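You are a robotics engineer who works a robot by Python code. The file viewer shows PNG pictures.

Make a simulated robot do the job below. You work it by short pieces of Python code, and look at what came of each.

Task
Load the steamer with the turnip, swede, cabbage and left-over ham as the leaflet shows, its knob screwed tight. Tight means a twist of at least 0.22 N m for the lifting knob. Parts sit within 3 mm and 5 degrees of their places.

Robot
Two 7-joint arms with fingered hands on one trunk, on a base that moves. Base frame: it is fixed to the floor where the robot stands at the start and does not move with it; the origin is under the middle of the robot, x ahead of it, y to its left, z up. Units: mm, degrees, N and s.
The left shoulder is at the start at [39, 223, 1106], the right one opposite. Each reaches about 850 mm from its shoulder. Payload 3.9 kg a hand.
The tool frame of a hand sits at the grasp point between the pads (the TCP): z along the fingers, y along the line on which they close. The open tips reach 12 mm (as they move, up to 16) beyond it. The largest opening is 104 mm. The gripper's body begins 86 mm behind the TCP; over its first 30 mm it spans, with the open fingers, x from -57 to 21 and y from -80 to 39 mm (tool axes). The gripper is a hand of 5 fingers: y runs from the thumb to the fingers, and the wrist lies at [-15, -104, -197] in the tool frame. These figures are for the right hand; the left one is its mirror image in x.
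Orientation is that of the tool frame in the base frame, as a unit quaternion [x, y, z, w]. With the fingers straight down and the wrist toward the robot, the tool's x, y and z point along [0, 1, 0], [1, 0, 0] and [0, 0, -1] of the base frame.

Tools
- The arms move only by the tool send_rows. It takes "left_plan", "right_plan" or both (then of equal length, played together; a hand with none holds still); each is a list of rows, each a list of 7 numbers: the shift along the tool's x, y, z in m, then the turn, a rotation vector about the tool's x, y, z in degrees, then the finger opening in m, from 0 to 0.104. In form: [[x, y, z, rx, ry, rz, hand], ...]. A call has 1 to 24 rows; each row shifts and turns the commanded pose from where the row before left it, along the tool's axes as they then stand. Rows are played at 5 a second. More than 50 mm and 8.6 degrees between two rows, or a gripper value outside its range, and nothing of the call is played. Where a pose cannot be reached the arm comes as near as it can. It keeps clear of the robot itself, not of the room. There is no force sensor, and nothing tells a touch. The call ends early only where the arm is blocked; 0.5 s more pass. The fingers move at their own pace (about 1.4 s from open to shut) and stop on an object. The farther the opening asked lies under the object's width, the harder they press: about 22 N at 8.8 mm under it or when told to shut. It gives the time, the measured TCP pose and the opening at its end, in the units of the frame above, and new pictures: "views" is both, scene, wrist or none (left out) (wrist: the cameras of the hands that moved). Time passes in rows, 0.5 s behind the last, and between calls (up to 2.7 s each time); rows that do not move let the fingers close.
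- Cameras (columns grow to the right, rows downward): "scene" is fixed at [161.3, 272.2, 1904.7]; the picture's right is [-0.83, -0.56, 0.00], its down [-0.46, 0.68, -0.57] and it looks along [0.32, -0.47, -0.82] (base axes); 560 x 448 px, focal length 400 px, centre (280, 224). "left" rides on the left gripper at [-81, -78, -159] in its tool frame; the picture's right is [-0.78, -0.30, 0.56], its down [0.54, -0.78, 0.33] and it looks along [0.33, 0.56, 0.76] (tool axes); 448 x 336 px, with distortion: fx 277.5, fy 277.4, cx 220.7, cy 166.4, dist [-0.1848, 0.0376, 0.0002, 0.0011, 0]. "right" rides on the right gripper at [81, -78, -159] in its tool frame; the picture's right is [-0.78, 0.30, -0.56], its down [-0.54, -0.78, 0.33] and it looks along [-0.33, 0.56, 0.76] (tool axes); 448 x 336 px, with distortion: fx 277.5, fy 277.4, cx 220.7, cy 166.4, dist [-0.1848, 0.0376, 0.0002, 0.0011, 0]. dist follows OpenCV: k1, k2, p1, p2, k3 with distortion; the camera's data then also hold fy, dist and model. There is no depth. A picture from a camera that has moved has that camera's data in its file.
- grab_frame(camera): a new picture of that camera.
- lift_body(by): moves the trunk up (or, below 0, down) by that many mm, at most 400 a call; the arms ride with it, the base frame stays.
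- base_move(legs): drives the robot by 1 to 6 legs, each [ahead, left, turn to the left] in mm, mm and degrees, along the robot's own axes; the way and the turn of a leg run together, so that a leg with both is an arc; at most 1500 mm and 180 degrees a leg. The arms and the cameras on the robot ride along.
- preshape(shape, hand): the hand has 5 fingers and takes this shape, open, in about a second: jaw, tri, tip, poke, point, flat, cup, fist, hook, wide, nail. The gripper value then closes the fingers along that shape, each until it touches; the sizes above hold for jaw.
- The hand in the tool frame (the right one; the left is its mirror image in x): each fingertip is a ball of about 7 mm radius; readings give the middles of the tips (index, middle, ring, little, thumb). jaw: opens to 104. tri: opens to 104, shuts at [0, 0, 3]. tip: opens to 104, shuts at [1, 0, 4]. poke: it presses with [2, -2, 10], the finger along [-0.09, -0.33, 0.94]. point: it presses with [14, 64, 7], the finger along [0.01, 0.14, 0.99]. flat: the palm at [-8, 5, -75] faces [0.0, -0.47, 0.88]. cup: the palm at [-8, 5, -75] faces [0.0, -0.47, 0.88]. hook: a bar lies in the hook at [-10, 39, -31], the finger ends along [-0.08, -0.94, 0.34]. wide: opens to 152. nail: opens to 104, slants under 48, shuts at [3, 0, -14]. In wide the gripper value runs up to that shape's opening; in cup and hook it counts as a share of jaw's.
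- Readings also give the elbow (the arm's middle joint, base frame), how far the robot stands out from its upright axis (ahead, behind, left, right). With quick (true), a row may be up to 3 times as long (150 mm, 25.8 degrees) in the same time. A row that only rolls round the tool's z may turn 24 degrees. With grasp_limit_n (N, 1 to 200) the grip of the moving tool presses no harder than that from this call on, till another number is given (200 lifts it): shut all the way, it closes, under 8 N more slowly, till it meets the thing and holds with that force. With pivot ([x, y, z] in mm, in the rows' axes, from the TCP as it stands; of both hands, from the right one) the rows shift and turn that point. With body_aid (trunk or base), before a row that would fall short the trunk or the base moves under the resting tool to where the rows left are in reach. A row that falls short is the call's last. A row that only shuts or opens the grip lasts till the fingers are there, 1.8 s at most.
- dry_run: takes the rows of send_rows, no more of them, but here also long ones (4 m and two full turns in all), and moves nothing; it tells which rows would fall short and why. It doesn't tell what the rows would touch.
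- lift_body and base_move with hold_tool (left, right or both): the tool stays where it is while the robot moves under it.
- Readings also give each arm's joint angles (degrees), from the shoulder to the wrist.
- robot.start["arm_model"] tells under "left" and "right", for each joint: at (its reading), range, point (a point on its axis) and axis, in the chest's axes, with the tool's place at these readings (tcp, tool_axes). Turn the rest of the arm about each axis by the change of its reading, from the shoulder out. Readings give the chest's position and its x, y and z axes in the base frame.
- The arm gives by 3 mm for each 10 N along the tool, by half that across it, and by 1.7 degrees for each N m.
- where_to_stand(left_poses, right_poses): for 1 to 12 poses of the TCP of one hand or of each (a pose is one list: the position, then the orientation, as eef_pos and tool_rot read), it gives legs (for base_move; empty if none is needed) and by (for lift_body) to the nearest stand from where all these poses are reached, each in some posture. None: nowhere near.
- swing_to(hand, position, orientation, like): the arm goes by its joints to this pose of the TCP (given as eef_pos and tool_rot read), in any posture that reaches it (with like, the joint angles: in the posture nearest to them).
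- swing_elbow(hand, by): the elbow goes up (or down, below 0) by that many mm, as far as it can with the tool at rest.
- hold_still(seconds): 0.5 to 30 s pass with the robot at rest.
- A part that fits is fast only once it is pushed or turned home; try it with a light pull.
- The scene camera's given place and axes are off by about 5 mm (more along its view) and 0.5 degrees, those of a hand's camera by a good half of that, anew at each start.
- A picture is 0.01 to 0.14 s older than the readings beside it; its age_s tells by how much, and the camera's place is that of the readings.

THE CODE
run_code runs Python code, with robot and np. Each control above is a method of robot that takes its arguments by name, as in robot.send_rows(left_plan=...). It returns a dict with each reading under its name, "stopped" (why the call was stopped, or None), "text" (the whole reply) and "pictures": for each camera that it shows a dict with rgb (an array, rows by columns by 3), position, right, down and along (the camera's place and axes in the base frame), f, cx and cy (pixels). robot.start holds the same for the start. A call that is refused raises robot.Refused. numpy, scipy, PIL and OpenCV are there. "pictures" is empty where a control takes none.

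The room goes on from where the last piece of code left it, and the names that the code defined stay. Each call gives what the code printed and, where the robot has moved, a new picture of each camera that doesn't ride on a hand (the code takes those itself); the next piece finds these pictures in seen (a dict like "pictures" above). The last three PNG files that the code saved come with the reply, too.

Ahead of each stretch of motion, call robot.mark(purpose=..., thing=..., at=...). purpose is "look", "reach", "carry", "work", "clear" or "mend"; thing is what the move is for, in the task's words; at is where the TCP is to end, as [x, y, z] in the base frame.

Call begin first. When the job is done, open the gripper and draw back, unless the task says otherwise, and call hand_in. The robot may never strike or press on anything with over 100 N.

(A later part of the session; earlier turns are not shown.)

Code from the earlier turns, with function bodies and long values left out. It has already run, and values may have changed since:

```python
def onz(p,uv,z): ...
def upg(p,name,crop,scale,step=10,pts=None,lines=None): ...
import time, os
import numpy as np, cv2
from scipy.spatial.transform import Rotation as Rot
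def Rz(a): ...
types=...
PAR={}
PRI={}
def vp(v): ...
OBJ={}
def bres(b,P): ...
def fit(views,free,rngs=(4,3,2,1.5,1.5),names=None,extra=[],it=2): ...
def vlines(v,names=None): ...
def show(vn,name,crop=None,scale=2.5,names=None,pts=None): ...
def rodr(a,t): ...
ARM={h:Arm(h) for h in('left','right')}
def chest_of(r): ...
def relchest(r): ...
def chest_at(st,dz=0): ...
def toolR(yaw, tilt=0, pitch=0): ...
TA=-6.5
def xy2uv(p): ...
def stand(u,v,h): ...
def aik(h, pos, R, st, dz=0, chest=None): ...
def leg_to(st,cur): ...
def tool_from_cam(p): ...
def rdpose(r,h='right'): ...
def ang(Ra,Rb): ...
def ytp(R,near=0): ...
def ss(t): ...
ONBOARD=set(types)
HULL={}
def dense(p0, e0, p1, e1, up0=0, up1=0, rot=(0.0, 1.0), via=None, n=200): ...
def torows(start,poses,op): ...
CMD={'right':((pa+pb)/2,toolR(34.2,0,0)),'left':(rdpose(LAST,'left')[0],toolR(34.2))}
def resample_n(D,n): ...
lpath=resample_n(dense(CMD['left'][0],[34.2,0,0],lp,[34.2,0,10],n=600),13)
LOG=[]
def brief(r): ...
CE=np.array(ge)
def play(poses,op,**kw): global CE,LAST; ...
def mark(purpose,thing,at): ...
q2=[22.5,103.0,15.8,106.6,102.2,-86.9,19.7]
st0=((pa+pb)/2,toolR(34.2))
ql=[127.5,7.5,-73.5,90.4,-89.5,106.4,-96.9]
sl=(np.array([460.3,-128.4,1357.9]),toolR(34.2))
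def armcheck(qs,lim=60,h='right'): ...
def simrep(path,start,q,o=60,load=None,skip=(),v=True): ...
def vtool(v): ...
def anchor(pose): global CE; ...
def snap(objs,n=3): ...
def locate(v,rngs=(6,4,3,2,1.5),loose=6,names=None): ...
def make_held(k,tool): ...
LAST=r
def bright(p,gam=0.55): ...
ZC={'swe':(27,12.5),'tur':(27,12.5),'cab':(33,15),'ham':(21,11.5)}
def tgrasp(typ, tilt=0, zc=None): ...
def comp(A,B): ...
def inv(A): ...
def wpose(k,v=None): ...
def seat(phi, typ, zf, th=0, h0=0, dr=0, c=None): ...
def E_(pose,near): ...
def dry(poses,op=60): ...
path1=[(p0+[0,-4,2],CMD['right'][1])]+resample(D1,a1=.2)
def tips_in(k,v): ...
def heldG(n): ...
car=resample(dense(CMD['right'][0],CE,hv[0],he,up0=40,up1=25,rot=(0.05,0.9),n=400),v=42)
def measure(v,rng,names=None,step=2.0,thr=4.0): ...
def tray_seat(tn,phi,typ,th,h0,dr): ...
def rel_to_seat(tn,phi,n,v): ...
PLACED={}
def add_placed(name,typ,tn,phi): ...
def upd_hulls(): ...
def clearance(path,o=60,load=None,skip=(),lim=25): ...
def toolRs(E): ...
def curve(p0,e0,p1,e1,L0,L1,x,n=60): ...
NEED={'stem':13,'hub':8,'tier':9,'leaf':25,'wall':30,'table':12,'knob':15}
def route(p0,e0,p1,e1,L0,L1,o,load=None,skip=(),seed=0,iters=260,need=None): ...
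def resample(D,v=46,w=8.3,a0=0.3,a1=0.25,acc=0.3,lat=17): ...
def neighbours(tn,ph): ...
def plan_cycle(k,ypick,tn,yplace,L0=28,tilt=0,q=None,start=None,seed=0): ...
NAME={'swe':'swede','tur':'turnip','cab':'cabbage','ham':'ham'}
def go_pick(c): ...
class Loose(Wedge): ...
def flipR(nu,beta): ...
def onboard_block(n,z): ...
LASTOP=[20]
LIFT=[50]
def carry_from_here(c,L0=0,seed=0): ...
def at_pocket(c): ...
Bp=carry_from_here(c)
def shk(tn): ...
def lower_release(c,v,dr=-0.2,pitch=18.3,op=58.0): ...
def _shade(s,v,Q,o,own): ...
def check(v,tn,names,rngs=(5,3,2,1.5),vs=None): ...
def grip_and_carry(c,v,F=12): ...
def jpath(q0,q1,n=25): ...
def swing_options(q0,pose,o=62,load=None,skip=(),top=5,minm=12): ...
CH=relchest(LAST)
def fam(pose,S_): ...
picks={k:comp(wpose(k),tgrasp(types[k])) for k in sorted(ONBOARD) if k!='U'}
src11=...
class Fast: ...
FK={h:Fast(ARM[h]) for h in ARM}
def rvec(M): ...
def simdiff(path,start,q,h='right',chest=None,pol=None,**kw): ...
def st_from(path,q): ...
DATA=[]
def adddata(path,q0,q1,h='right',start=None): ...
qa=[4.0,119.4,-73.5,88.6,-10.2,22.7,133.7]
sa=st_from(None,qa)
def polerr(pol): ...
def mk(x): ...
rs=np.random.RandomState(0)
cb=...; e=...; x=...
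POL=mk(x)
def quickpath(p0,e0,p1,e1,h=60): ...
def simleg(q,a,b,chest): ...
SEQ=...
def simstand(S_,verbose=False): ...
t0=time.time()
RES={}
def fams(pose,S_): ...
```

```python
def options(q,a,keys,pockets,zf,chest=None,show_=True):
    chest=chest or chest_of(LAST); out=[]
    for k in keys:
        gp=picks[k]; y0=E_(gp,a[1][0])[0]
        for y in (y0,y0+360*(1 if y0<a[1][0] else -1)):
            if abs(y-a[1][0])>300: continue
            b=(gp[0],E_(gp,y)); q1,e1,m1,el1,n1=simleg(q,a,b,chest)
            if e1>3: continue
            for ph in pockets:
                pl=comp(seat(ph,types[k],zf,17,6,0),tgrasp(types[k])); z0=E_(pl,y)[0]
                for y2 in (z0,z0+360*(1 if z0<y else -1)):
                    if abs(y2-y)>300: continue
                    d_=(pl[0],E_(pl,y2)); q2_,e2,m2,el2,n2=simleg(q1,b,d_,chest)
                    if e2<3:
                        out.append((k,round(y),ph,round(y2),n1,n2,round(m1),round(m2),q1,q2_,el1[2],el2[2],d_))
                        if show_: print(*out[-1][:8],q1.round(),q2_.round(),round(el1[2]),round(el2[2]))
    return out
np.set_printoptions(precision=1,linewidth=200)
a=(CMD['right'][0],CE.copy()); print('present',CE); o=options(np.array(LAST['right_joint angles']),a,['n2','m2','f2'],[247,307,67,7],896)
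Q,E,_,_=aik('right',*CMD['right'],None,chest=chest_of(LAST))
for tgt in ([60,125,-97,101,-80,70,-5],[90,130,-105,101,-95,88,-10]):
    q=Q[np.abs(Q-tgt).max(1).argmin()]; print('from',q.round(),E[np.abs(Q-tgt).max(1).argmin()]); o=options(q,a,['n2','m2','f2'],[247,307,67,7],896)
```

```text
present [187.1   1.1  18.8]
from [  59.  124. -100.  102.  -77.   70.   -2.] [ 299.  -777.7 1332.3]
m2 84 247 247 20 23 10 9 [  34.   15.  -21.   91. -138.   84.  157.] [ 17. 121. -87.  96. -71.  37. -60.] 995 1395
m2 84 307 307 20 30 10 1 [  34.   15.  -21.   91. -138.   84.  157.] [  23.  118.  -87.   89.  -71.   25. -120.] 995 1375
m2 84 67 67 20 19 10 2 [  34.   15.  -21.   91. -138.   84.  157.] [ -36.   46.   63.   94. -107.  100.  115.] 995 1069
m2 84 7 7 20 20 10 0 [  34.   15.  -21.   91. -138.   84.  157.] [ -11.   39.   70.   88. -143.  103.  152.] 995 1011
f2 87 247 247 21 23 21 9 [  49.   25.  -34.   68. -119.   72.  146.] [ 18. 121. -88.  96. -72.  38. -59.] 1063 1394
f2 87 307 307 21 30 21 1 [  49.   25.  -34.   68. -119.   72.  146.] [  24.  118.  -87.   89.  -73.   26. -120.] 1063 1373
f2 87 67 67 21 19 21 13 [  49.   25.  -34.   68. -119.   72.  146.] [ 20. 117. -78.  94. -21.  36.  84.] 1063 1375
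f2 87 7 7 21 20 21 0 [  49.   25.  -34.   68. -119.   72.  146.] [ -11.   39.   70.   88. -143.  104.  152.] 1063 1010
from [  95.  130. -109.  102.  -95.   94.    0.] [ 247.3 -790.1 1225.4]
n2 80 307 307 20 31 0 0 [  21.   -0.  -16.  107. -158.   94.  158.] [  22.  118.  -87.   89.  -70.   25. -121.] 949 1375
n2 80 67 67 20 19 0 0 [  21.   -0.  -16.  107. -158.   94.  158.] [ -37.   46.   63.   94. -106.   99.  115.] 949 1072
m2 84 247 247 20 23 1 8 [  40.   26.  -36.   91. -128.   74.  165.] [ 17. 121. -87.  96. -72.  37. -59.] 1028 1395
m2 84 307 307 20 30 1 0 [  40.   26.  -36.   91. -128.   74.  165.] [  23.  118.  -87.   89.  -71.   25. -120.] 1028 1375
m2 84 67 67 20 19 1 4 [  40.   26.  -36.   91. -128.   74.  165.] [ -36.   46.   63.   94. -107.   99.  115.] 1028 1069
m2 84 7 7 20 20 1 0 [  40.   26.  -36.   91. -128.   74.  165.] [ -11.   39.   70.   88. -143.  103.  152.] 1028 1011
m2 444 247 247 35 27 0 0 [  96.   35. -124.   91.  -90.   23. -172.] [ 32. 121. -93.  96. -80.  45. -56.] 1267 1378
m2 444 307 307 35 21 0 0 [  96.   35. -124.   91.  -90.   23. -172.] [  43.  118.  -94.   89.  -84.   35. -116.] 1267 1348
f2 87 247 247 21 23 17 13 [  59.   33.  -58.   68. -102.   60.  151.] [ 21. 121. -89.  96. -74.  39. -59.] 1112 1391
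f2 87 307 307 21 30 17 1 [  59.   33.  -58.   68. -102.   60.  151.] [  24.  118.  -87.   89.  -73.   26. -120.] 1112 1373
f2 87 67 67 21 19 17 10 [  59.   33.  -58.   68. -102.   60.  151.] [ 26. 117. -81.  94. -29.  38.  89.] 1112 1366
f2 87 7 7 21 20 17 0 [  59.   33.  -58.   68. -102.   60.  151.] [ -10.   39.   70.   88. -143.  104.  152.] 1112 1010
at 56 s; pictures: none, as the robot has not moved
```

```python
def scara(pose,branch,S_,zel=1260):
    Q,E,_,_=aik('right',*pose,S_); A=ARM['right']
    if not len(Q): return None
    m=np.minimum(Q-A.rg[:,0],A.rg[:,1]-Q).min(1); k=(Q[:,2]<-40)&(Q[:,0]>20)&(np.sign(Q[:,5])==branch)&(m>5)
    if not k.any(): return None
    return Q[k][(np.abs(E[k,2]-zel)-3*np.minimum(m[k],25)).argmin()]
for S_ in (LAST['robot x, y, heading'],stand(130,-170,45),stand(100,-170,55)):
    print('STAND',np.round(S_)); chest=chest_at(S_)
    for k,br,pockets,zf in (('n2',-1,(-113,-53,7,67),896),('f2',-1,(-113,-53,7,67),896),('m6',-1,(7,67),953),('n6',-1,(7,67),1017),('n5',1,(67,127,187,247,307),953),('f5',1,(67,127,187,247,307),953),('n3',1,(67,127,187,247,307),953),('f3',1,(127,187,247,307),1017),('f1',1,(127,187,247,307),953),('n1',1,(127,187,247,307),1017)):
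        q=scara(picks[k],br,S_)
        if q is None: print(k,'none'); continue
        b=(picks[k][0],E_(picks[k],83 if br<0 else 263)); s_='%s %s: '%(k,q.round().astype(int))
        for ph in pockets:
            pl=comp(seat(ph,types[k],zf,17,6,0),tgrasp(types[k])); d_=(pl[0],E_(pl,ph)); q2_,e2,m2,el2,n2=simleg(q,b,d_,chest)
            if e2>3: s_+=' %d:FAIL'%ph; continue
            q3,e3,m3,el3,n3=simleg(q2_,d_,b,chest); s_+=' %d:m%d z%d J6 %d back(%s z%d J6 %d)'%(ph,m2,el2[2],q2_[5],'m%d'%m3 if e3<3 else 'FAIL',el3[2],q3[5])
        print(s_)
```

```text
STAND [ 122. -287.   34.]
n2 [  96   32 -123  107   54  -32   51]:  -113:FAIL -53:m1 z1342 J6 -36 back(m1 z1054 J6 -68) 7:m8 z1315 J6 -35 back(m8 z1040 J6 -70) 67:m12 z1288 J6 -53 back(m12 z1040 J6 -70)
f2 [  92   33 -122   68  129  -31  -38]:  -113:m12 z1342 J6 -57 back(m12 z1088 J6 -65) -53:m21 z1306 J6 -46 back(m21 z1094 J6 -63) 7:m27 z1302 J6 -39 back(m27 z1086 J6 -65) 67:m27 z1294 J6 -51 back(m27 z1086 J6 -65)
m6 [ 67 100 -97 120 103 -32 -41]:  7:m19 z1352 J6 -41 back(m19 z1277 J6 -28) 67:m20 z1312 J6 -60 back(m20 z1279 J6 -27)
n6 [  71  107 -110  137   73  -25  -15]:  7:m2 z1349 J6 -53 back(m2 z1298 J6 -17) 67:m3 z1302 J6 -73 back(m3 z1303 J6 -16)
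n5 [  96   41 -125  123  -88   93   25]:  67:m8 z1410 J6 42 back(FAIL z1352 J6 72) 127:m7 z1367 J6 66 back(m0 z1176 J6 112) 187:m0 z1329 J6 83 back(FAIL z1177 J6 112) 247:FAIL 307:m1 z1350 J6 49 back(FAIL z1350 J6 72)
f5 [  98   45 -126   88  -87   94   -6]:  67:m4 z1394 J6 44 back(m0 z1195 J6 110) 127:m4 z1350 J6 69 back(m0 z1198 J6 109) 187:m0 z1327 J6 83 back(FAIL z1202 J6 108) 247:m1 z1337 J6 71 back(FAIL z1197 J6 109) 307:m6 z1334 J6 53 back(m0 z1195 J6 110)
n3 [  95   13 -121   87  -71   93   18]:  67:m14 z1379 J6 47 back(FAIL z1179 J6 111) 127:m13 z1336 J6 72 back(m0 z1179 J6 111) 187:m2 z1334 J6 82 back(m0 z1180 J6 111) 247:m0 z1361 J6 65 back(FAIL z1347 J6 68) 307:m2 z1352 J6 48 back(FAIL z1350 J6 68)
f3 [  91   13 -127   52  -78   96  -20]:  127:m2 z1318 J6 88 back(m0 z1198 J6 107) 187:FAIL 247:FAIL 307:m3 z1333 J6 64 back(FAIL z1346 J6 68)
f1 none
n1 none
STAND [ 110. -184.   38.]
n2 [  98   57 -128  122   47  -32   46]:  -113:FAIL -53:m1 z1285 J6 -43 back(m1 z1120 J6 -55) 7:m7 z1259 J6 -50 back(m7 z1118 J6 -56) 67:m9 z1237 J6 -70 back(m9 z1122 J6 -55)
f2 [  94   57 -121   83  122  -32  -42]:  -113:m14 z1301 J6 -58 back(m14 z1091 J6 -65) -53:m18 z1287 J6 -43 back(m18 z1109 J6 -61) 7:m23 z1268 J6 -48 back(m23 z1119 J6 -59) 67:m23 z1260 J6 -65 back(m23 z1127 J6 -57)
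m6 [  79  117 -110  111  123  -42  -73]:  7:m15 z1310 J6 -52 back(m15 z1271 J6 -41) 67:m17 z1270 J6 -74 back(m17 z1280 J6 -39)
n6 [  86  133 -119  128  108  -40  -64]:  7:m4 z1312 J6 -63 back(m4 z1263 J6 -38) 67:m7 z1264 J6 -86 back(m7 z1278 J6 -34)
n5 [ 104   68 -138  135 -102   95   18]:  67:m3 z1386 J6 56 back(m5 z1369 J6 66) 127:m0 z1362 J6 72 back(m1 z1195 J6 110) 187:m0 z1356 J6 74 back(m2 z1367 J6 66) 247:m0 z1354 J6 57 back(m1 z1348 J6 73) 307:m0 z1324 J6 48 back(m0 z1354 J6 71)
f5 [  96   70 -122   97 -100   98  -13]:  67:m1 z1383 J6 56 back(m0 z1197 J6 109) 127:m0 z1362 J6 72 back(m2 z1357 J6 69) 187:m1 z1337 J6 79 back(m0 z1192 J6 110) 247:m3 z1336 J6 62 back(m0 z1187 J6 111) 307:m5 z1313 J6 51 back(FAIL z1191 J6 110)
n3 [  97   36 -124  109  -80   92   24]:  67:m10 z1374 J6 57 back(FAIL z1357 J6 71) 127:m7 z1347 J6 75 back(m0 z1175 J6 112) 187:m1 z1338 J6 78 back(FAIL z1363 J6 69) 247:m0 z1346 J6 59 back(FAIL z1357 J6 70) 307:m0 z1318 J6 49 back(FAIL z1358 J6 70)
f3 [  96   38 -126   78  -87   94  -14]:  127:FAIL 187:FAIL 247:FAIL 307:m3 z1326 J6 60 back(FAIL z1344 J6 72)
f1 none
n1 [  95    5 -129   64  -59   94   10]:  127:m0 z1324 J6 92 back(m0 z1181 J6 111) 187:m0 z1365 J6 86 back(FAIL z1365 J6 62) 247:FAIL 307:FAIL
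STAND [  80. -180.   48.]
n2 [  97   76 -127  125   50  -33   37]:  -113:FAIL -53:m1 z1251 J6 -50 back(m2 z1190 J6 -42) 7:m6 z1224 J6 -59 back(m6 z1194 J6 -42) 67:m7 z1206 J6 -78 back(m7 z1194 J6 -42)
f2 [  92   72 -118   85  120  -34  -44]:  -113:m4 z1260 J6 -65 back(m5 z1147 J6 -53) -53:m10 z1257 J6 -48 back(m10 z1172 J6 -48) 7:m14 z1232 J6 -57 back(m14 z1183 J6 -46) 67:m14 z1221 J6 -75 back(m13 z1187 J6 -45)
m6 [  81  129 -113  107  128  -45  -80]:  7:m6 z1287 J6 -58 back(m5 z1229 J6 -53) 67:m8 z1246 J6 -81 back(m8 z1238 J6 -51)
n6 [  77  141 -119  123  123  -36  -79]:  7:FAIL 67:m0 z1320 J6 -78 back(FAIL z1334 J6 -28)
n5 none
f5 [  91   85 -115   98 -104   99  -17]:  67:m3 z1371 J6 62 back(m3 z1183 J6 111) 127:m3 z1366 J6 71 back(m6 z1203 J6 107) 187:m3 z1339 J6 77 back(m7 z1207 J6 106) 247:m5 z1325 J6 62 back(m5 z1193 J6 109) 307:m6 z1288 J6 55 back(m2 z1174 J6 112)
n3 [  96   53 -123  114  -84   95   23]:  67:m7 z1365 J6 61 back(m0 z1362 J6 68) 127:m5 z1344 J6 76 back(m0 z1179 J6 111) 187:m2 z1330 J6 79 back(FAIL z1358 J6 69) 247:m0 z1329 J6 61 back(m0 z1363 J6 67) 307:m0 z1289 J6 54 back(FAIL z1357 J6 69)
f3 [  97   54 -127   82  -90   94  -15]:  127:FAIL 187:FAIL 247:m0 z1353 J6 68 back(FAIL z1348 J6 69) 307:m2 z1309 J6 62 back(FAIL z1347 J6 69)
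f1 [  86   17 -129   28  -72  100  -29]:  127:m4 z1315 J6 82 back(FAIL z1189 J6 106) 187:m0 z1333 J6 78 back(FAIL z1349 J6 68) 247:m0 z1323 J6 62 back(FAIL z1347 J6 69) 307:m5 z1285 J6 55 back(FAIL z1354 J6 67)
n1 [  95   22 -126   73  -64   94   14]:  127:m1 z1324 J6 93 back(m0 z1180 J6 111) 187:m0 z1348 J6 88 back(FAIL z1347 J6 70) 247:FAIL 307:FAIL
at 56 s; pictures: none, as the robot has not moved
```

```python
def swing_eval(q0,q1,o=62,load=None,skip=()):
    path,qs=jpath(q0,q1,21); Pp=np.array([p for p,R in path]); cl=clearance(path,o,load,skip,lim=60); ac=armcheck(qs)
    return dict(L=np.linalg.norm(np.diff(Pp,axis=0),axis=1).sum(),rot=sum(ang(a[1],b[1]) for a,b in zip(path,path[1:])),tilt=max(np.degrees(np.arccos(-R[2,2])) for p,R in path),
        sag=min(Pp[0,2],Pp[-1,2])-Pp[:,2].min(),cl=min([v[0] for v in cl.values()]+[60]),worst=min(cl,key=lambda k:cl[k][0]) if cl else None,arm=min([v[0] for v in ac.values()]+[60]),dq=np.abs(np.array(q1)-q0).max(),
        dev=np.linalg.norm(np.cross(Pp-Pp[0],(Pp[-1]-Pp[0])/np.linalg.norm(Pp[-1]-Pp[0])),axis=1).max())
def fmt(d): return ' '.join('%s=%s'%(k,round(v) if isinstance(v,float) else v) for k,v in d.items())
q=np.array(LAST['right_joint angles']); p0,Rg=CMD['right']; upd_hulls()
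for k in ('f2','m2','n2'):
  gp=picks[k]
  for P1,e1 in (([450,-790,1010],[187,0,18]),([440,-740,1060],[165,0,12]),([470,-620,1090],[140,0,8])):
    Pp,E=curve(p0,CE,np.array(P1,float),e1,28,0,np.array([25,0,0,0,0,0,0,0,.1,1]),12); A=list(zip(Pp,toolRs(E))); q1=simdiff(A,CMD['right'],q)[-1]
    out=[]
    for h in (70,110):
        Q,E,_,_=aik('right',gp[0]+[0,0,h],gp[1],None,chest=chest_of(LAST)); m=np.minimum(Q-ARM['right'].rg[:,0],ARM['right'].rg[:,1]-Q).min(1)
        for qq,ee in zip(Q[(m>15)&(Q[:,5]<0)&(E[:,2]>1080)],E[(m>15)&(Q[:,5]<0)&(E[:,2]>1080)]):
            d=swing_eval(q1,qq); out.append((d['cl']+min(0,40-d['sag']),h,qq,d))
    out.sort(key=lambda x:-x[0]); print(k,P1,q1.round(),'->',out[0][1],out[0][2].round(),fmt(out[0][3]))
```

```text
f2 [450, -790, 1010] [ 18. 140. -88. 113. -49.  50. -20.] -> 70 [ 55.  27. -35.  73.  64. -79. -28.] L=993 rot=192 tilt=78 sag=39 cl=-13 worst=('hand', 'leaf') arm=38 dq=129 dev=293
f2 [440, -740, 1060] [ 14. 146. -80. 115. -35.  63.  -4.] -> 110 [ 54.  18. -19.  74.  52. -92. -31.] L=996 rot=198 tilt=79 sag=33 cl=-8 worst=('hand', 'leaf') arm=60 dq=154 dev=308
f2 [470, -620, 1090] [ 16. 147. -63. 121. -22.  68.  31.] -> 110 [ 54.  18. -19.  74.  52. -92. -31.] L=904 rot=187 tilt=71 sag=11 cl=-2 worst=('hand', 'leaf') arm=60 dq=159 dev=306
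m2 [450, -790, 1010] [ 18. 140. -88. 113. -49.  50. -20.] -> 70 [ 62.  38. -61.  95.  69. -65.  -1.] L=925 rot=165 tilt=61 sag=67 cl=-12 worst=('hand', 'stem') arm=33 dq=118 dev=252
m2 [440, -740, 1060] [ 14. 146. -80. 115. -35.  63.  -4.] -> 70 [ 52.  32. -45.  95.  61. -76.  -6.] L=904 rot=158 tilt=59 sag=44 cl=-6 worst=('hand', 'leaf') arm=60 dq=139 dev=258
m2 [470, -620, 1090] [ 16. 147. -63. 121. -22.  68.  31.] -> 110 [ 52.  28. -37.  96.  60. -85.  -6.] L=793 rot=152 tilt=55 sag=21 cl=53 worst=('hand', 'leaf') arm=60 dq=152 dev=250
n2 [450, -790, 1010] [ 18. 140. -88. 113. -49.  50. -20.] -> 70 [ 55.  34. -58. 111.  54. -75.  18.] L=919 rot=160 tilt=57 sag=80 cl=-25 worst=('hand', 'f5') arm=44 dq=125 dev=245
n2 [440, -740, 1060] [ 14. 146. -80. 115. -35.  63.  -4.] -> 70 [ 55.  34. -58. 111.  54. -75.  18.] L=877 rot=141 tilt=48 sag=60 cl=-19 worst=('hand', 'f4b') arm=60 dq=137 dev=240
n2 [470, -620, 1090] [ 16. 147. -63. 121. -22.  68.  31.] -> 110 [ 55.  30. -50. 112.  56. -83.  17.] L=753 rot=134 tilt=45 sag=28 cl=41 worst=('hand', 'f5') arm=60 dq=151 dev=226
at 56 s; pictures: none, as the robot has not moved
```

```python
def matrix(S_,keys,tilt_odd=0,verbose=True):
    chest=chest_at(S_); cur=comp(seat(187,'swe',896,17,6,0),tgrasp('swe')); a=(cur[0],E_(cur,187)); Q,E,_,_=aik('right',*cur,S_)
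    if not len(Q): return None
    q=Q[np.abs(Q-LAST['right_joint angles']).max(1).argmin()]; tot=[]
    for k in keys:
        odd=PAR['w_'+k][2]<0; G=tgrasp(types[k],tilt_odd if odd else 0); gp=comp(wpose(k),G); b=(gp[0],E_(gp,263 if odd else 83)); zf={'swe':896,'tur':896,'cab':953,'ham':1017}[types[k]]
        q1,e1,m1,el1,n1=simleg(q,a,b,chest); s_=''
        if e1<3 and el1[2]>1120:
            for ph in ((67,127,187,247,307,367) if odd else (7,67,247,307,-53,-113) if zf<900 else (7,67)):
                pl=comp(seat(ph,types[k],zf,17,6,0),G); q2_,e2,m2,el2,n2=simleg(q1,b,(pl[0],E_(pl,ph)),chest); s_+='.' if e2>3 or el2[2]<1180 else ('+' if m2>=3 else 'o')
        tot.append('%s:%s'%(k,s_ or '-'))
    return ' '.join(tot)
keys=['n2','m2','f2','m6','n6','f4b','f5','m5b','n5','f3','m3','n3','f1','m1','n1']; t0=time.time()
for st in [(u,vv,hd) for u in (90,145) for vv in (-210,-150,-90) for hd in (45,57,69)]:
    print(st,matrix(stand(*st),keys,-15))
    if time.time()-t0>160: break
```

```text
(90, -210, 45) n2:++oo+. m2:oooooo f2:- m6:++ n6:oo f4b:o+ f5:oo++++ m5b:o+++oo n5:oo+o.. f3:- m3:- n3:- f1:- m1:- n1:-
(90, -210, 57) n2:+++++. m2:++++++ f2:++++++ m6:++ n6:++ f4b:++ f5:++++++ m5b:oo+ooo n5:- f3:- m3:- n3:- f1:- m1:- n1:-
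(90, -210, 69) n2:oo+o.. m2:oo+oo. f2:oo+++o m6:oo n6:oo f4b:o+ f5:o++o.. m5b:o+oo.. n5:- f3:.o.... m3:oo.... n3:o+.... f1:- m1:- n1:-
(90, -150, 45) n2:+++o+. m2:oooooo f2:- m6:++ n6:++ f4b:++ f5:+++++. m5b:+++++. n5:ooo... f3:- m3:- n3:- f1:- m1:- n1:-
(90, -150, 57) n2:+++++. m2:++++++ f2:++++++ m6:o+ n6:o+ f4b:o+ f5:o+++.. m5b:o+++.. n5:- f3:..ooo. m3:o+o... n3:ooo... f1:- m1:- n1:-
(90, -150, 69) n2:.o+... m2:.o+... f2:.o+..o m6:oo n6:oo f4b:oo f5:.o+o.. m5b:.o+... n5:- f3:.+o... m3:.o.... n3:- f1:- m1:- n1:-
(90, -90, 45) n2:.+o..o m2:.++..+ f2:.oo..o m6:.+ n6:.+ f4b:.+ f5:.+++.. m5b:.+++.. n5:- f3:.ooo.. m3:.ooo.. n3:- f1:- m1:- n1:-
(90, -90, 57) n2:...... m2:...... f2:...... m6:.o n6:.o f4b:.o f5:.o++.. m5b:.o++.. n5:- f3:.ooo.. m3:- n3:- f1:- m1:- n1:-
(90, -90, 69) None
(145, -210, 45) n2:- m2:ooooo. f2:- m6:++ n6:oo f4b:oo f5:++++oo m5b:+++ooo n5:- f3:- m3:- n3:- f1:- m1:- n1:-
(145, -210, 57) n2:.o++.. m2:+++++. f2:+++++o m6:++ n6:oo f4b:oo f5:++oooo m5b:oo.... n5:- f3:- m3:- n3:- f1:- m1:- n1:-
(145, -210, 69) n2:..oo.. m2:.ooo.. f2:ooooo. m6:.o n6:oo f4b:oo f5:o+o... m5b:oo.... n5:- f3:o..... m3:+..... n3:- f1:- m1:- n1:-
(145, -150, 45) n2:++++.. m2:++oo++ f2:oooooo m6:++ n6:++ f4b:o+ f5:+++++o m5b:+++ooo n5:- f3:- m3:- n3:- f1:- m1:- n1:-
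(145, -150, 57) n2:- m2:+++++. f2:+++++o m6:++ n6:++ f4b:++ f5:+++oo. m5b:++oo.. n5:- f3:++.... m3:oo.... n3:- f1:- m1:- n1:-
(145, -150, 69) n2:- m2:.oo... f2:o.o... m6:oo n6:oo f4b:oo f5:ooo... m5b:- n5:- f3:oo.... m3:o..... n3:- f1:- m1:- n1:-
(145, -90, 45) n2:o++o.. m2:+++o++ f2:+++o++ m6:++ n6:++ f4b:++ f5:++++.. m5b:+++o.. n5:- f3:ooooo. m3:ooo.o. n3:- f1:- m1:- n1:-
(145, -90, 57) n2:- m2:o.+... f2:+++..o m6:oo n6:oo f4b:oo f5:.+++.. m5b:.+o... n5:- f3:.+.... m3:.o.... n3:- f1:- m1:- n1:-
(145, -90, 69) n2:- m2:.o.... f2:.o.... m6:.o n6:.o f4b:.o f5:.oo... m5b:.oo... n5:- f3:.o.... m3:- n3:- f1:.oo... m1:- n1:-
at 56 s; pictures: none, as the robot has not moved
```

```python
def ride(pose,cur,st,n=12):
    leg=leg_to(st,cur); out=[]
    for f in np.linspace(0,1,n):
        th=np.radians(leg[2]*f); Vm=np.array([[np.sin(th),-(1-np.cos(th))],[1-np.cos(th),np.sin(th)]])/th if abs(th)>1e-6 else np.eye(2)
        c_=np.array(cur[:2])+Rz(cur[2])[:2,:2]@Vm@(np.array(leg[:2])*f); Rr=Rz(leg[2]*f)
        out.append((np.r_[c_,0]+Rr@(pose[0]-[cur[0],cur[1],0]),Rr@pose[1]))
    return leg,out
def drive(st):
    global LAST,CE,CH
    cur=LAST['robot x, y, heading']; leg=leg_to(st,cur); r=robot.base_move(legs=[leg]); LAST=r; new=r['robot x, y, heading']; Rr=Rz(new[2]-cur[2])
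    for h in CMD: CMD[h]=(np.r_[new[:2],0]+Rr@(CMD[h][0]-[cur[0],cur[1],0]),Rr@CMD[h][1])
    CE=ytp(CMD['right'][1],CE[0]+new[2]-cur[2]); CH=relchest(r); print('stand',new,xy2uv(new),new[2]-TA); brief(r); return r
ST=stand(90,-205,57); upd_hulls()
D,cl=route(CMD['right'][0],CE,np.array([462,-742,1005.]),[160,0,12],28,0,62,iters=120); A=resample(D,a1=.6); print(cl); simrep(A,CMD['right'],LAST['right_joint angles'],62,skip=list(HULL)+['tier','hub','table'])
leg,rp=ride(A[-1],LAST['robot x, y, heading'],ST); print(leg,rp[-1][0],clearance(rp,62,lim=60))
if dry(A):
    mark('clear','turnip',A[-1][0]); play(A,np.r_[58,58,[62]*(len(A)-2)]); LASTOP[0]=62
    mark('reach','swede',picks['n2'][0]); r=drive(ST)
```

```text
{('hand', 'stem'): (8.0, 1), ('hand', 'hub'): (10.4, 0)}
 rows 7 err 0.0 margin 10 (J2,row 5) end 11 maxdq 5 q [ 14. 136. -81. 111. -36.  58.   3.] elbow [ 355. -691. 1464.] arm {'stem': (34, 0)} {('hand', 'stem'): (8.0, 0)}
[7.397578455644516, 92.1460993886288, 16.5] [ 521.  -553.9 1005. ] {('hand', 'stem'): (54.1, 0), ('hand', 'P127'): (52.3, 2), ('hand', 'B187'): (55.1, 0)}
DRY: every row is in reach
t 57.4 stop None pos [ 462.4 -745.6 1006.1] ytp [159.8  -0.2  11.6] err [ 0.4 -3.6  1.1] op 62.0 tips [-0.2, 38.4, 4.5] [-0.1, -38.7, 3.0] 
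   q [24.2, 134.4, -82.3, 110.3, -44.5, 64.0, 10.5] elb [332.1, -715.2, 1445.8] chest [101.2, -303.0, 1247.9]
stand [70.7, -208.7, 51.1] [  93.9 -199.4] 57.6
t 59.3 stop None pos [ 521.3 -553.9 1006.9] ytp [176.7  -0.2  11.6] err [-7.7 -9.9  1.9] op 62.1 tips [-0.2, 38.4, 4.5] [-0.1, -38.7, 3.0] 
   q [24.3, 134.4, -82.3, 110.1, -44.5, 64.1, 10.3] elb [384.4, -566.4, 1446.1] chest [47.2, -234.8, 1249.5]
at 59 s; pictures: scene
```

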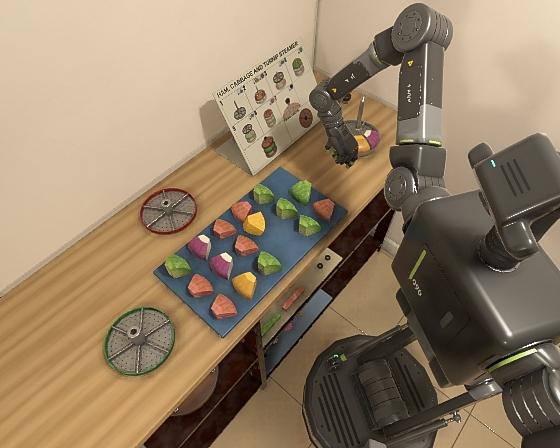

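```python
v=snap(list(ONBOARD)+['B']+list(PLACED)); o=locate(v,rngs=(10,8,6,4,3,2),loose=10); print(o[1:],PAR['v_'+v['name']],'tool by view',vtool(v)[0]-rdpose(LAST)[0],'by cam',tool_from_cam(v['p'])[0]-rdpose(LAST)[0])
show(v['name'],'r.png',None,2)
anchor(tool_from_cam(v['p']))
c=plan_cycle('n2',82,'B',247,L0=0); dry(c['A'][::2]+[c['gp']]+c['B'][::2])
```

```text
(np.float64(0.43912924887061944), 124) [-11.6 -14.4   2.4  -2.6   1.5  -1.1] tool by view [-4.3 -6.4 -3.3] by cam [-1.3  0.8 -1. ]
n2 reach 16 len 522 {}
 rows 17 err 0.0 margin 3 (J2,row 8) end 5 maxdq 11 q [-61. 118.  24. 120.  38. -21.  61.] elbow [ 560. -404. 1314.] arm {} {}
  carry 27 len 890 {('hand', 'stem'): (12.8, 70)}
 rows 27 err 0.0 margin 1 (J2,row 16) end 20 maxdq 15 q [  61.  127. -125.   65.  -63.   50.  -87.] elbow [ 349. -643. 1332.] arm {'stem': (31, 26)} {}
DRY: every row is in reach
at 59 s; pictures: scene, r.png
```

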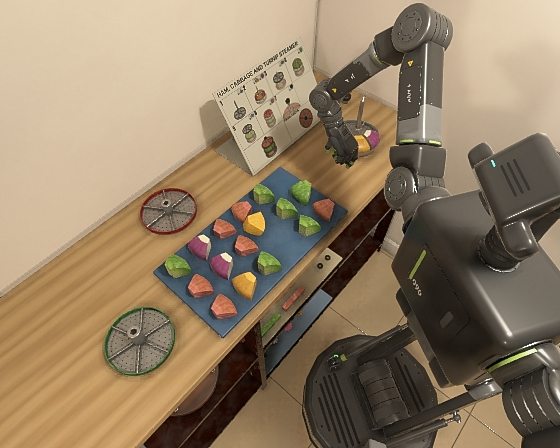

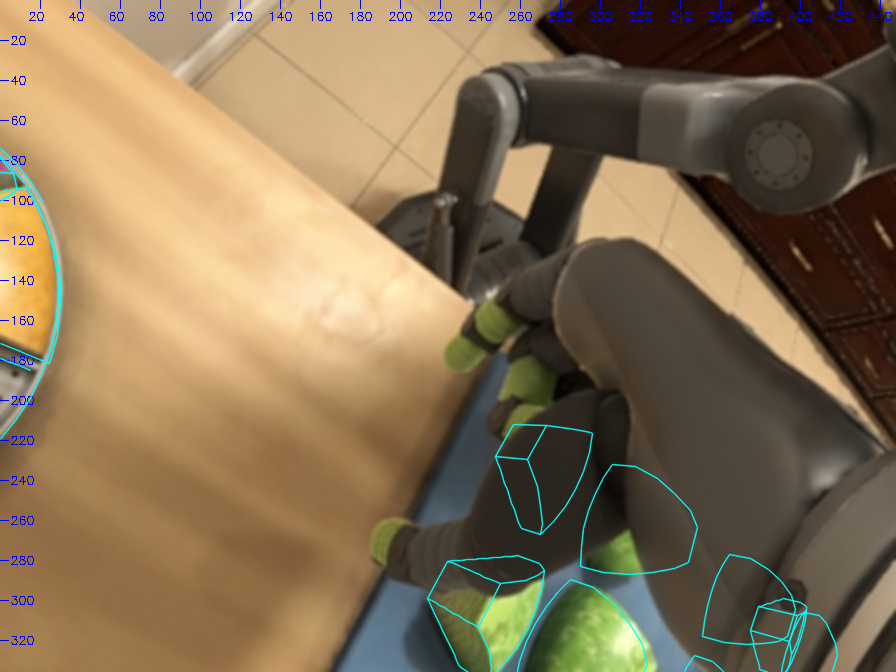

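```python
PAR['v_'+v['name']][:]=0
print('far cabinet foot',[onz(vp(v),uv,0) for uv in ((300,45),(350,100),(420,190))])
def go_pick(c,loose=6):
    k=c['k']; A=c['A']
    if not dry(A[::2]+[c['gp']]+c['B'][::2]): return None
    mark('reach',NAME[c['typ']],c['gp'][0]); q0=LAST['right_joint angles']; s0=CMD['right']
    op=np.r_[[min(LASTOP[0],62)]*2,[62]*(len(A)-2)]; r=play(A,op); DATA.append((A,s0,np.array(q0),np.array(r['right_joint angles']),'right'))
    v=snap(list(ONBOARD)); o=locate(v,rngs=(10,8,6,4,3,2,1.5),loose=loose,names=[x for x in ONBOARD if x!='U']); w0=PAR['w_'+k].copy(); key='w_'+k; PRI[key]=(w0.copy(),np.array([1,1,1.]))
    sd,med,n=fit([v['name']],[key],names=[k],rngs=(2,1.5)); print(v['name'],'board fit',round(o[1],2),o[2],'view-cmd',vtool(v)[0]-CMD['right'][0],'view-cam',vtool(v)[0]-tool_from_cam(v['p'])[0],'piece moved',PAR[key]-w0,round(med,2),n)
    v['ok']=o[1]<.4 and med<.4
    return v
v=go_pick(c)
if v: show(v['name'],'r.png',None,2)
```

```text
far cabinet foot [array([-1064.2,    49.3,     0. ]), array([-995.2,  633.7,    0. ]), array([-829.5, 1871. ,    0. ])]
DRY: every row is in reach
t 63.5 stop None pos [524.2 -80.4 945. ] ytp [80.5 -0.   1. ] err [ 1.3 -1.7 -0.9] op 62.1 tips [-0.2, 38.4, 4.5] [-0.1, -38.7, 3.0] 
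   q [-45.8, 132.8, 5.2, 123.2, 7.7, -13.2, 103.6] elb [543.8, -358.6, 1390.4] chest [48.5, -232.9, 1249.6]
R24 board fit 0.24 395 view-cmd [ 1.4 -0.2 -2.4] view-cam [ 0.7 -0.6 -0.5] piece moved [0.3 0.1 0.8] 0.25 196
at 64 s; pictures: scene, r.png
```

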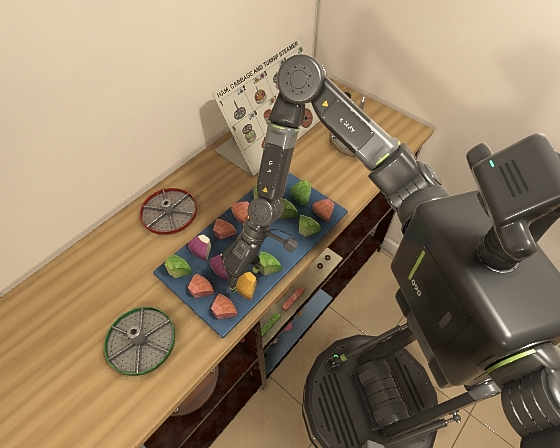

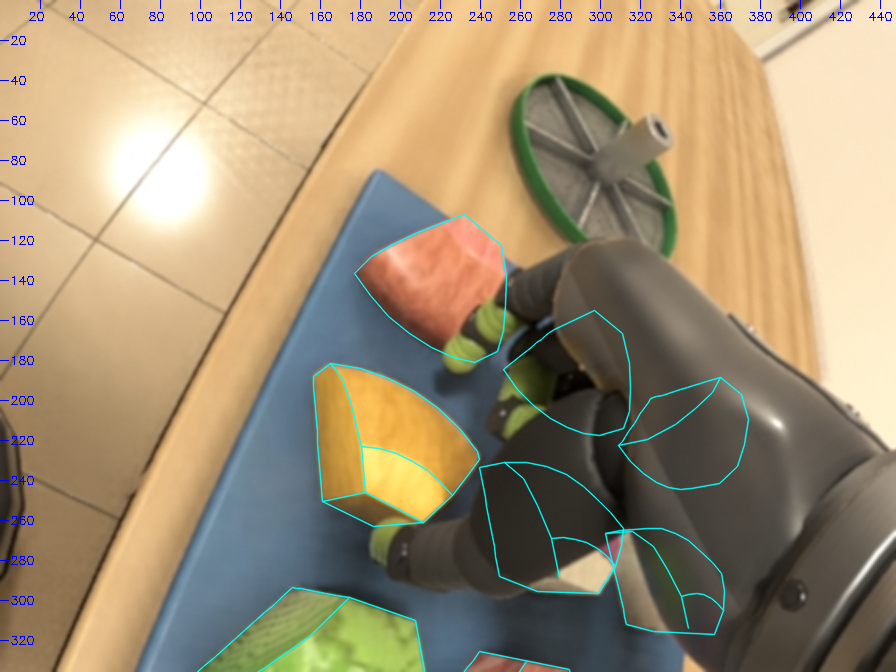

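```python
def play(poses,op,**kw):
    global LAST,CE
    op=np.broadcast_to(op,(len(poses),)); n=len(poses); cuts=[0,n] if n<=24 else [0,max(n-24,3),n]
    assert n<=48
    for a_,b_ in zip(cuts,cuts[1:]):
        r=robot.send_rows(right_plan=torows(CMD['right'],poses[a_:b_],op[a_:b_]),**kw); LAST=r
        CMD['right']=poses[b_-1]
        for p_ in poses[a_:b_]: CE=ytp(p_[1],CE[0])
        LOG.append((CMD['right'],r))
        if r['stopped'] or 'short' in r['text']: print(r['text']); raise RuntimeError('stopped')
    brief(r); return r
def brief(r):
    p,R=rdpose(r); print('t',r['time'],'pos',p,'ytp',ytp(R,CE[0]),'err',p-CMD['right'][0],'op',r['right_opening'],'q',np.round(r['right_joint angles']).astype(int),'elb z',r['right_elbow'][2])
v=grip_and_carry(c,v)
```

```text
t 66.1 pos [523.7 -79.6 914.8] ytp [81.1  0.3  1.5] err [ 0.7 -1.1  0.9] op 48.6 q [-53 131   9 121   6 -16 102] elb z 1364.6
gripped [-0.2 -0.5  0.2] 0.37 [[88.9, 0.7, 12.6], [24.7, -0.1, 15.0]]
carry 26 {('hand', 'stem'): (12.7, 70)}
 rows 26 err 0.0 margin 1 (J2,row 16) end 19 maxdq 16 q [  62.  128. -125.   64.  -64.   52.  -88.] elbow [ 347. -643. 1328.] arm {'stem': (31, 25)} {}
DRY: every row is in reach
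t 72.9 pos [ 539.6 -841.   944.9] ytp [246.3   0.   18. ] err [-0.9 -1.4  6.3] op 47.2 q [  58  128 -124   67  -62   50  -87] elb z 1340.9
R26 tray fit 0.15 423 view corr [ 0.3  2.1  0.5 -0.2 -0.   0.1] held [ 0.  -0.5  0.1  0.4  2.4 -0.8] 0.15 149
('heel', array([ 0.5, -3.2, 21.9]), 'mid', array([ 2. , -2.7, 31. ]), 'yaw,tip,roll', array([-1. , 19. ,  0.5])) [[88.6, 0.2, 13.9], [25.5, -0.8, 13.7]]
at 73 s; pictures: scene, r.png
```

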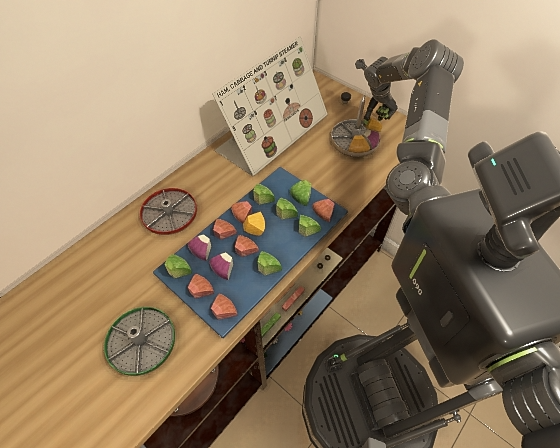

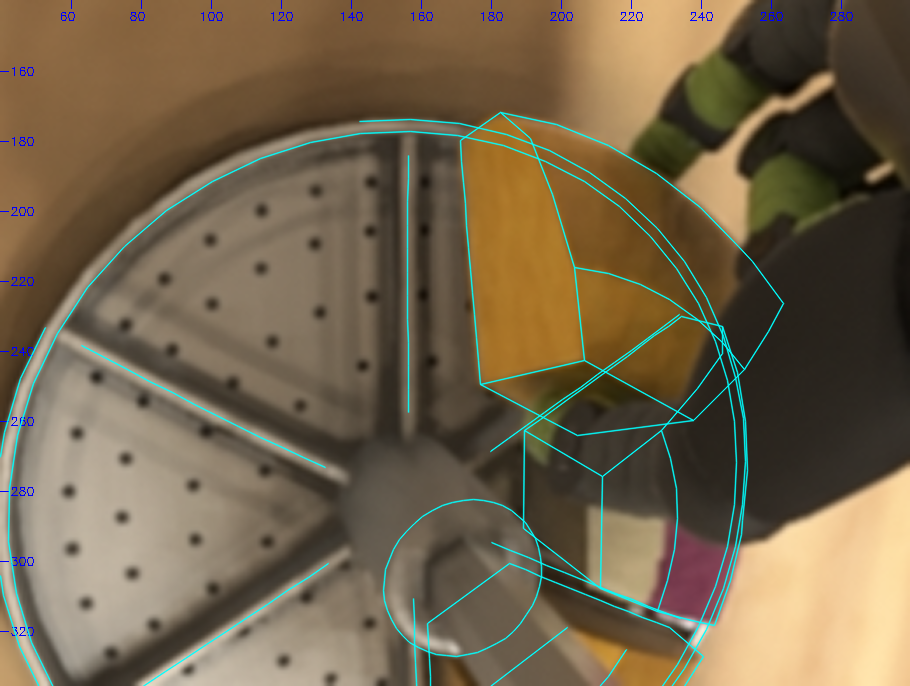

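```python
def blend(A,B,f): return A[0]*(1-f)+B[0]*f, A[1]@Rot.from_rotvec(f*Rot.from_matrix(A[1].T@B[1]).as_rotvec()).as_matrix()
def sync(f=0.3,v=None):
    m=rdpose(LAST)
    if v is not None: m=blend(m,tool_from_cam(v['p']),.5)
    anchor(blend(CMD['right'],m,f))
def via(v,tg): return comp(CMD['right'],comp(inv(vtool(v)),tg))
sync(1.0,v)
def lower_release(c,v,dr=-0.2,pitch=18.3,op=58.0):
    Hn=c['Hn']; tn=c['tn']; typ=c['typ']; G=heldG(Hn); T=PAR['t_'+tn]; sh=shk(tn)
    th=pitch-ytp(G[1])[2]; pl=comp(tray_seat(tn,c['ph'],typ,th,0,dr)[0],G)
    ix=pl[0]+pl[1]@[0,31.6,3.7]; off=max(0,np.linalg.norm(ix[:2]-T[:2])-sh[0]); h0=T[3]+sh[1]+np.sqrt(49-min(off,6)**2)+0.6-ix[2]
    pl=via(v,(pl[0]+[0,0,h0],pl[1])); p0=CMD['right'][0]; d=pl[0]-p0; print('th %.1f h0 %.1f'%(th,h0),'move',d)
    n=3 if d[2]>-14 else 4; path=[]
    for fz,fx in zip({3:(.25,.7,1),4:(.15,.5,.85,1)}[n],{3:(.7,1,1),4:(.6,1,1,1)}[n]):
        path.append((p0+d*[fx,fx,fz],blend(CMD['right'],pl,fx)[1]))
    mark('carry',NAME[typ],pl[0]); r=play(path+[path[-1]]*2,[0]*(n+1)+[op]); LASTOP[0]=op
    nm=add_placed('%s%d'%(tn,round(c['ph'])%360),typ,tn,c['ph']); NEED[nm]=11; others=[p for p in PLACED if PLACED[p][0]==tn and p!=nm]
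    v=snap([tn,nm]+others,4); o=locate(v,names=[tn],rngs=(5,3,2,1.5),loose=3); print('tray fit',round(o[1],2),o[2]); check(v,tn,[nm]+others); sync(.3,v); show(v['name'],'r.png',(40,140,300,336),3.5); return v
def grip_and_carry(c,v,F=12):
    k=c['k']; typ=c['typ']; sync(.3,v); gp=via(v,comp(wpose(k),c['G'])); ge=E_(gp,c['ge'][0])
    down=resample(dense(CMD['right'][0],CE,gp[0],ge,up1=16,rot=(0,.5)),v=22,a0=.6,a1=.35)
    mark('reach',NAME[typ],gp[0]); r=play(down+[gp,gp],[62]*(len(down)+1)+[0],grasp_limit_n=F)
    if not 45<r['right_opening']<55: print('NO GRIP'); return None
    v=snap(list(ONBOARD)); locate(v,names=[x for x in ONBOARD if x not in(k,'U')],loose=1.5) if len(ONBOARD)>5 else None
    w0=PAR['w_'+k].copy(); PRI['w_'+k]=(w0,np.array([3,3,3.])); sd,med,n=fit([v['name']],['w_'+k],names=[k],rngs=(4,3,2,1.5)); tp=tips_in(k,v); print('gripped',PAR['w_'+k]-w0,round(med,2),tp.round(1).tolist())
    if abs(tp[0,1])>3.5 or abs(tp[1,1])>4 or tp[0,2]>ZC[typ][1]+4 or tp[1,2]-tp[0,2]>6.5: print('POOR GRIP'); c['vg']=v; return None
    Hn=make_held(k,vtool(v)); PRI['w_'+Hn]=(np.zeros(6),np.array([.6,.8,.5,3,2,1.5])); ONBOARD.discard(k); c['Hn']=Hn; sync(.3,v)
    return do_carry(c)
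def do_carry(c,seed=0):
    Bp=carry_from_here(c,L0=LIFT[0],seed=seed)
    if not dry(Bp): return None
    q0=LAST['right_joint angles']; s0=CMD['right']
    mark('carry',NAME[c['typ']],c['end'][0]); r=play(Bp,0); DATA.append((Bp,s0,np.array(q0),np.array(r['right_joint angles']),'right')); v=at_pocket(c)
    if v: sync(.3,v)
    return v
v=lower_release(c,v)
```

```text
th 19.4 h0 5.0 move [  2.9  -0.7 -16.8]
t 75.0 pos [ 541.7 -842.8  928.8] ytp [247.3   0.4  18.2] err [-0.6 -1.1  1.4] op 58.5 q [  61  126 -126   65  -61   49  -89] elb z 1329.0
tray fit 0.18 392
  B247 mid [1.6 1.9 0.5] yaw,tip,roll [ 2.5  1.2 -0.1] 0.29 81
  P127 mid [0.8 0.  0. ] yaw,tip,roll [ 0. -0. -0.] 0.0 1
  B187 mid [2.3 0.  0.2] yaw,tip,roll [ 0.4 -0.3 -0.2] 0.15 66
at 75 s; pictures: scene, r.png
```

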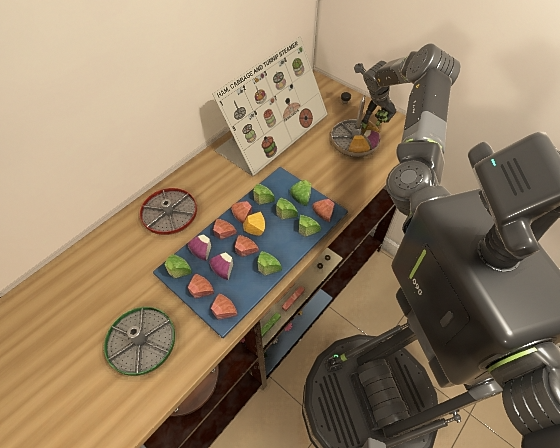

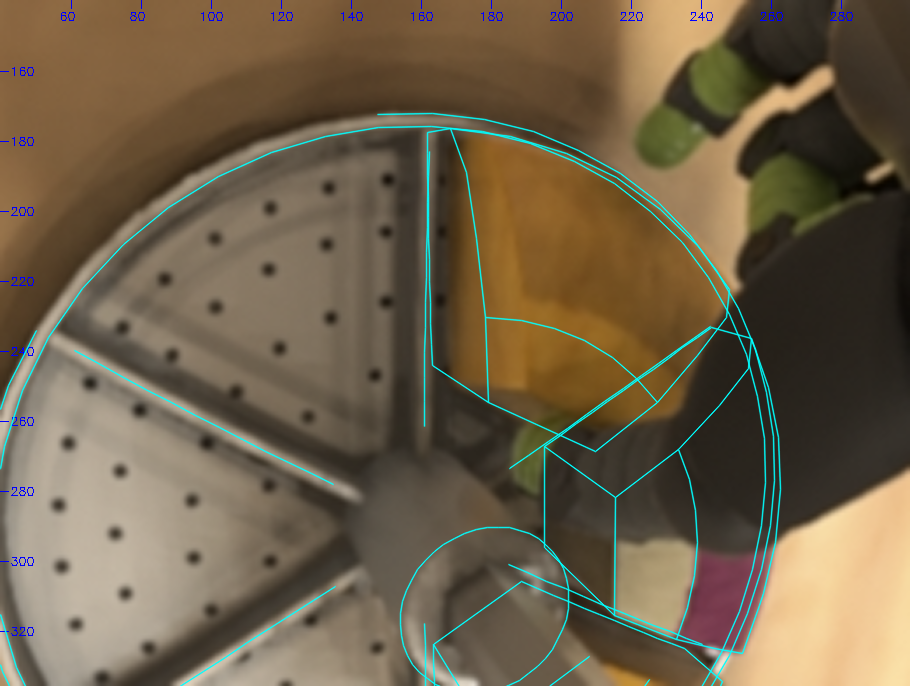

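```python
def feat_v(v,gain=1.8,lum=.6):
    f=255*(v['p']['rgb']/255.)**.7; Y=f.mean(2); return gain*np.stack([lum*Y*1.7,(f[...,0]-f[...,2])/1.41,(f[...,1]*2-f[...,0]-f[...,2])/2.45],-1)
def refit(v,tn,n,starts=((0,0,0),(2,0,0),(2,-2.5,0),(2,2.5,0),(2,0,5),(2,0,10),(2,-2.5,5))):
    typ=OBJ[n].typ; out=[]; F0=v['F']; v['F']=feat_v(v)
    for dr,dl,th in starts:
        (t,R),ph=tray_seat(tn,PLACED[n][1],typ,th,0,dr); t=t+Rz(ph)@[0,dl,0]; PAR['w_'+n]=np.array([t[0],t[1],ph,t[2],0,th]); PRI['w_'+n]=(PAR['w_'+n].copy(),np.array([3,3,3,4,2,6.]))
        sd,med,nn=fit([v['name']],['w_'+n],names=[n],rngs=(3,2,1.5),extra=[onboard_block(n,PAR['t_'+tn][3])]); B_=measure(v,1.0,[n]); inl=sum((np.abs(bres(b_,PAR))<.6).sum() for b_ in B_)
        out.append((inl,PAR['w_'+n].copy(),rel_to_seat(tn,PLACED[n][1],n,v)))
    v['F']=F0; out.sort(key=lambda x:-x[0]); PAR['w_'+n]=out[0][1]; return out
for o in refit(v,'B','B247'): print(o[0],o[2])
t_,R_=vtool(v); print('tips in tray frame',((np.array(LAST['right_fingertips'])[[0,4]]@R_.T+t_-np.r_[PAR['t_B'][:2],PAR['t_B'][3]])@Rz(PLACED['B247'][1])))
upg(bright(v['p'],.6),'s.png',(140,155,280,335),6); vv=dict(v); upg(bright(v['p'],.6),'r.png',(140,155,280,335),6,lines=vlines(v,['B247','B187']))
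```

```text
76 ('heel', array([-1.9, -3.2,  0.1]), 'mid', array([-1.3, -2.1,  5.9]), 'yaw,tip,roll', array([-2.4, 11.9, -1.7]))
69 ('heel', array([1.4, 2.4, 1.1]), 'mid', array([1.4, 1.7, 1.7]), 'yaw,tip,roll', array([1.5, 1.2, 1.9]))
65 ('heel', array([-0.2,  1.8,  0.9]), 'mid', array([0.3, 2.5, 5.9]), 'yaw,tip,roll', array([-1.3, 10.3,  3.6]))
64 ('heel', array([1.6, 3.3, 0.1]), 'mid', array([1.6, 2.2, 0.6]), 'yaw,tip,roll', array([ 2.3,  1.1, -0.3]))
63 ('heel', array([1.6, 2.6, 0.2]), 'mid', array([1.7, 1.7, 0.6]), 'yaw,tip,roll', array([ 1.9,  0.9, -0.5]))
62 ('heel', array([1.2, 2.5, 1.6]), 'mid', array([1.2, 1.8, 2.3]), 'yaw,tip,roll', array([1.5, 1.5, 2.7]))
57 ('heel', array([-1.8,  1.4,  0.3]), 'mid', array([-1.2,  1.2,  5.8]), 'yaw,tip,roll', array([ 0.5, 11.3, -2.4]))
tips in tray frame [[98.2 -1.4 16. ]
 [26.9 -1.8 40.4]]
at 75 s; pictures: s.png, r.png
```

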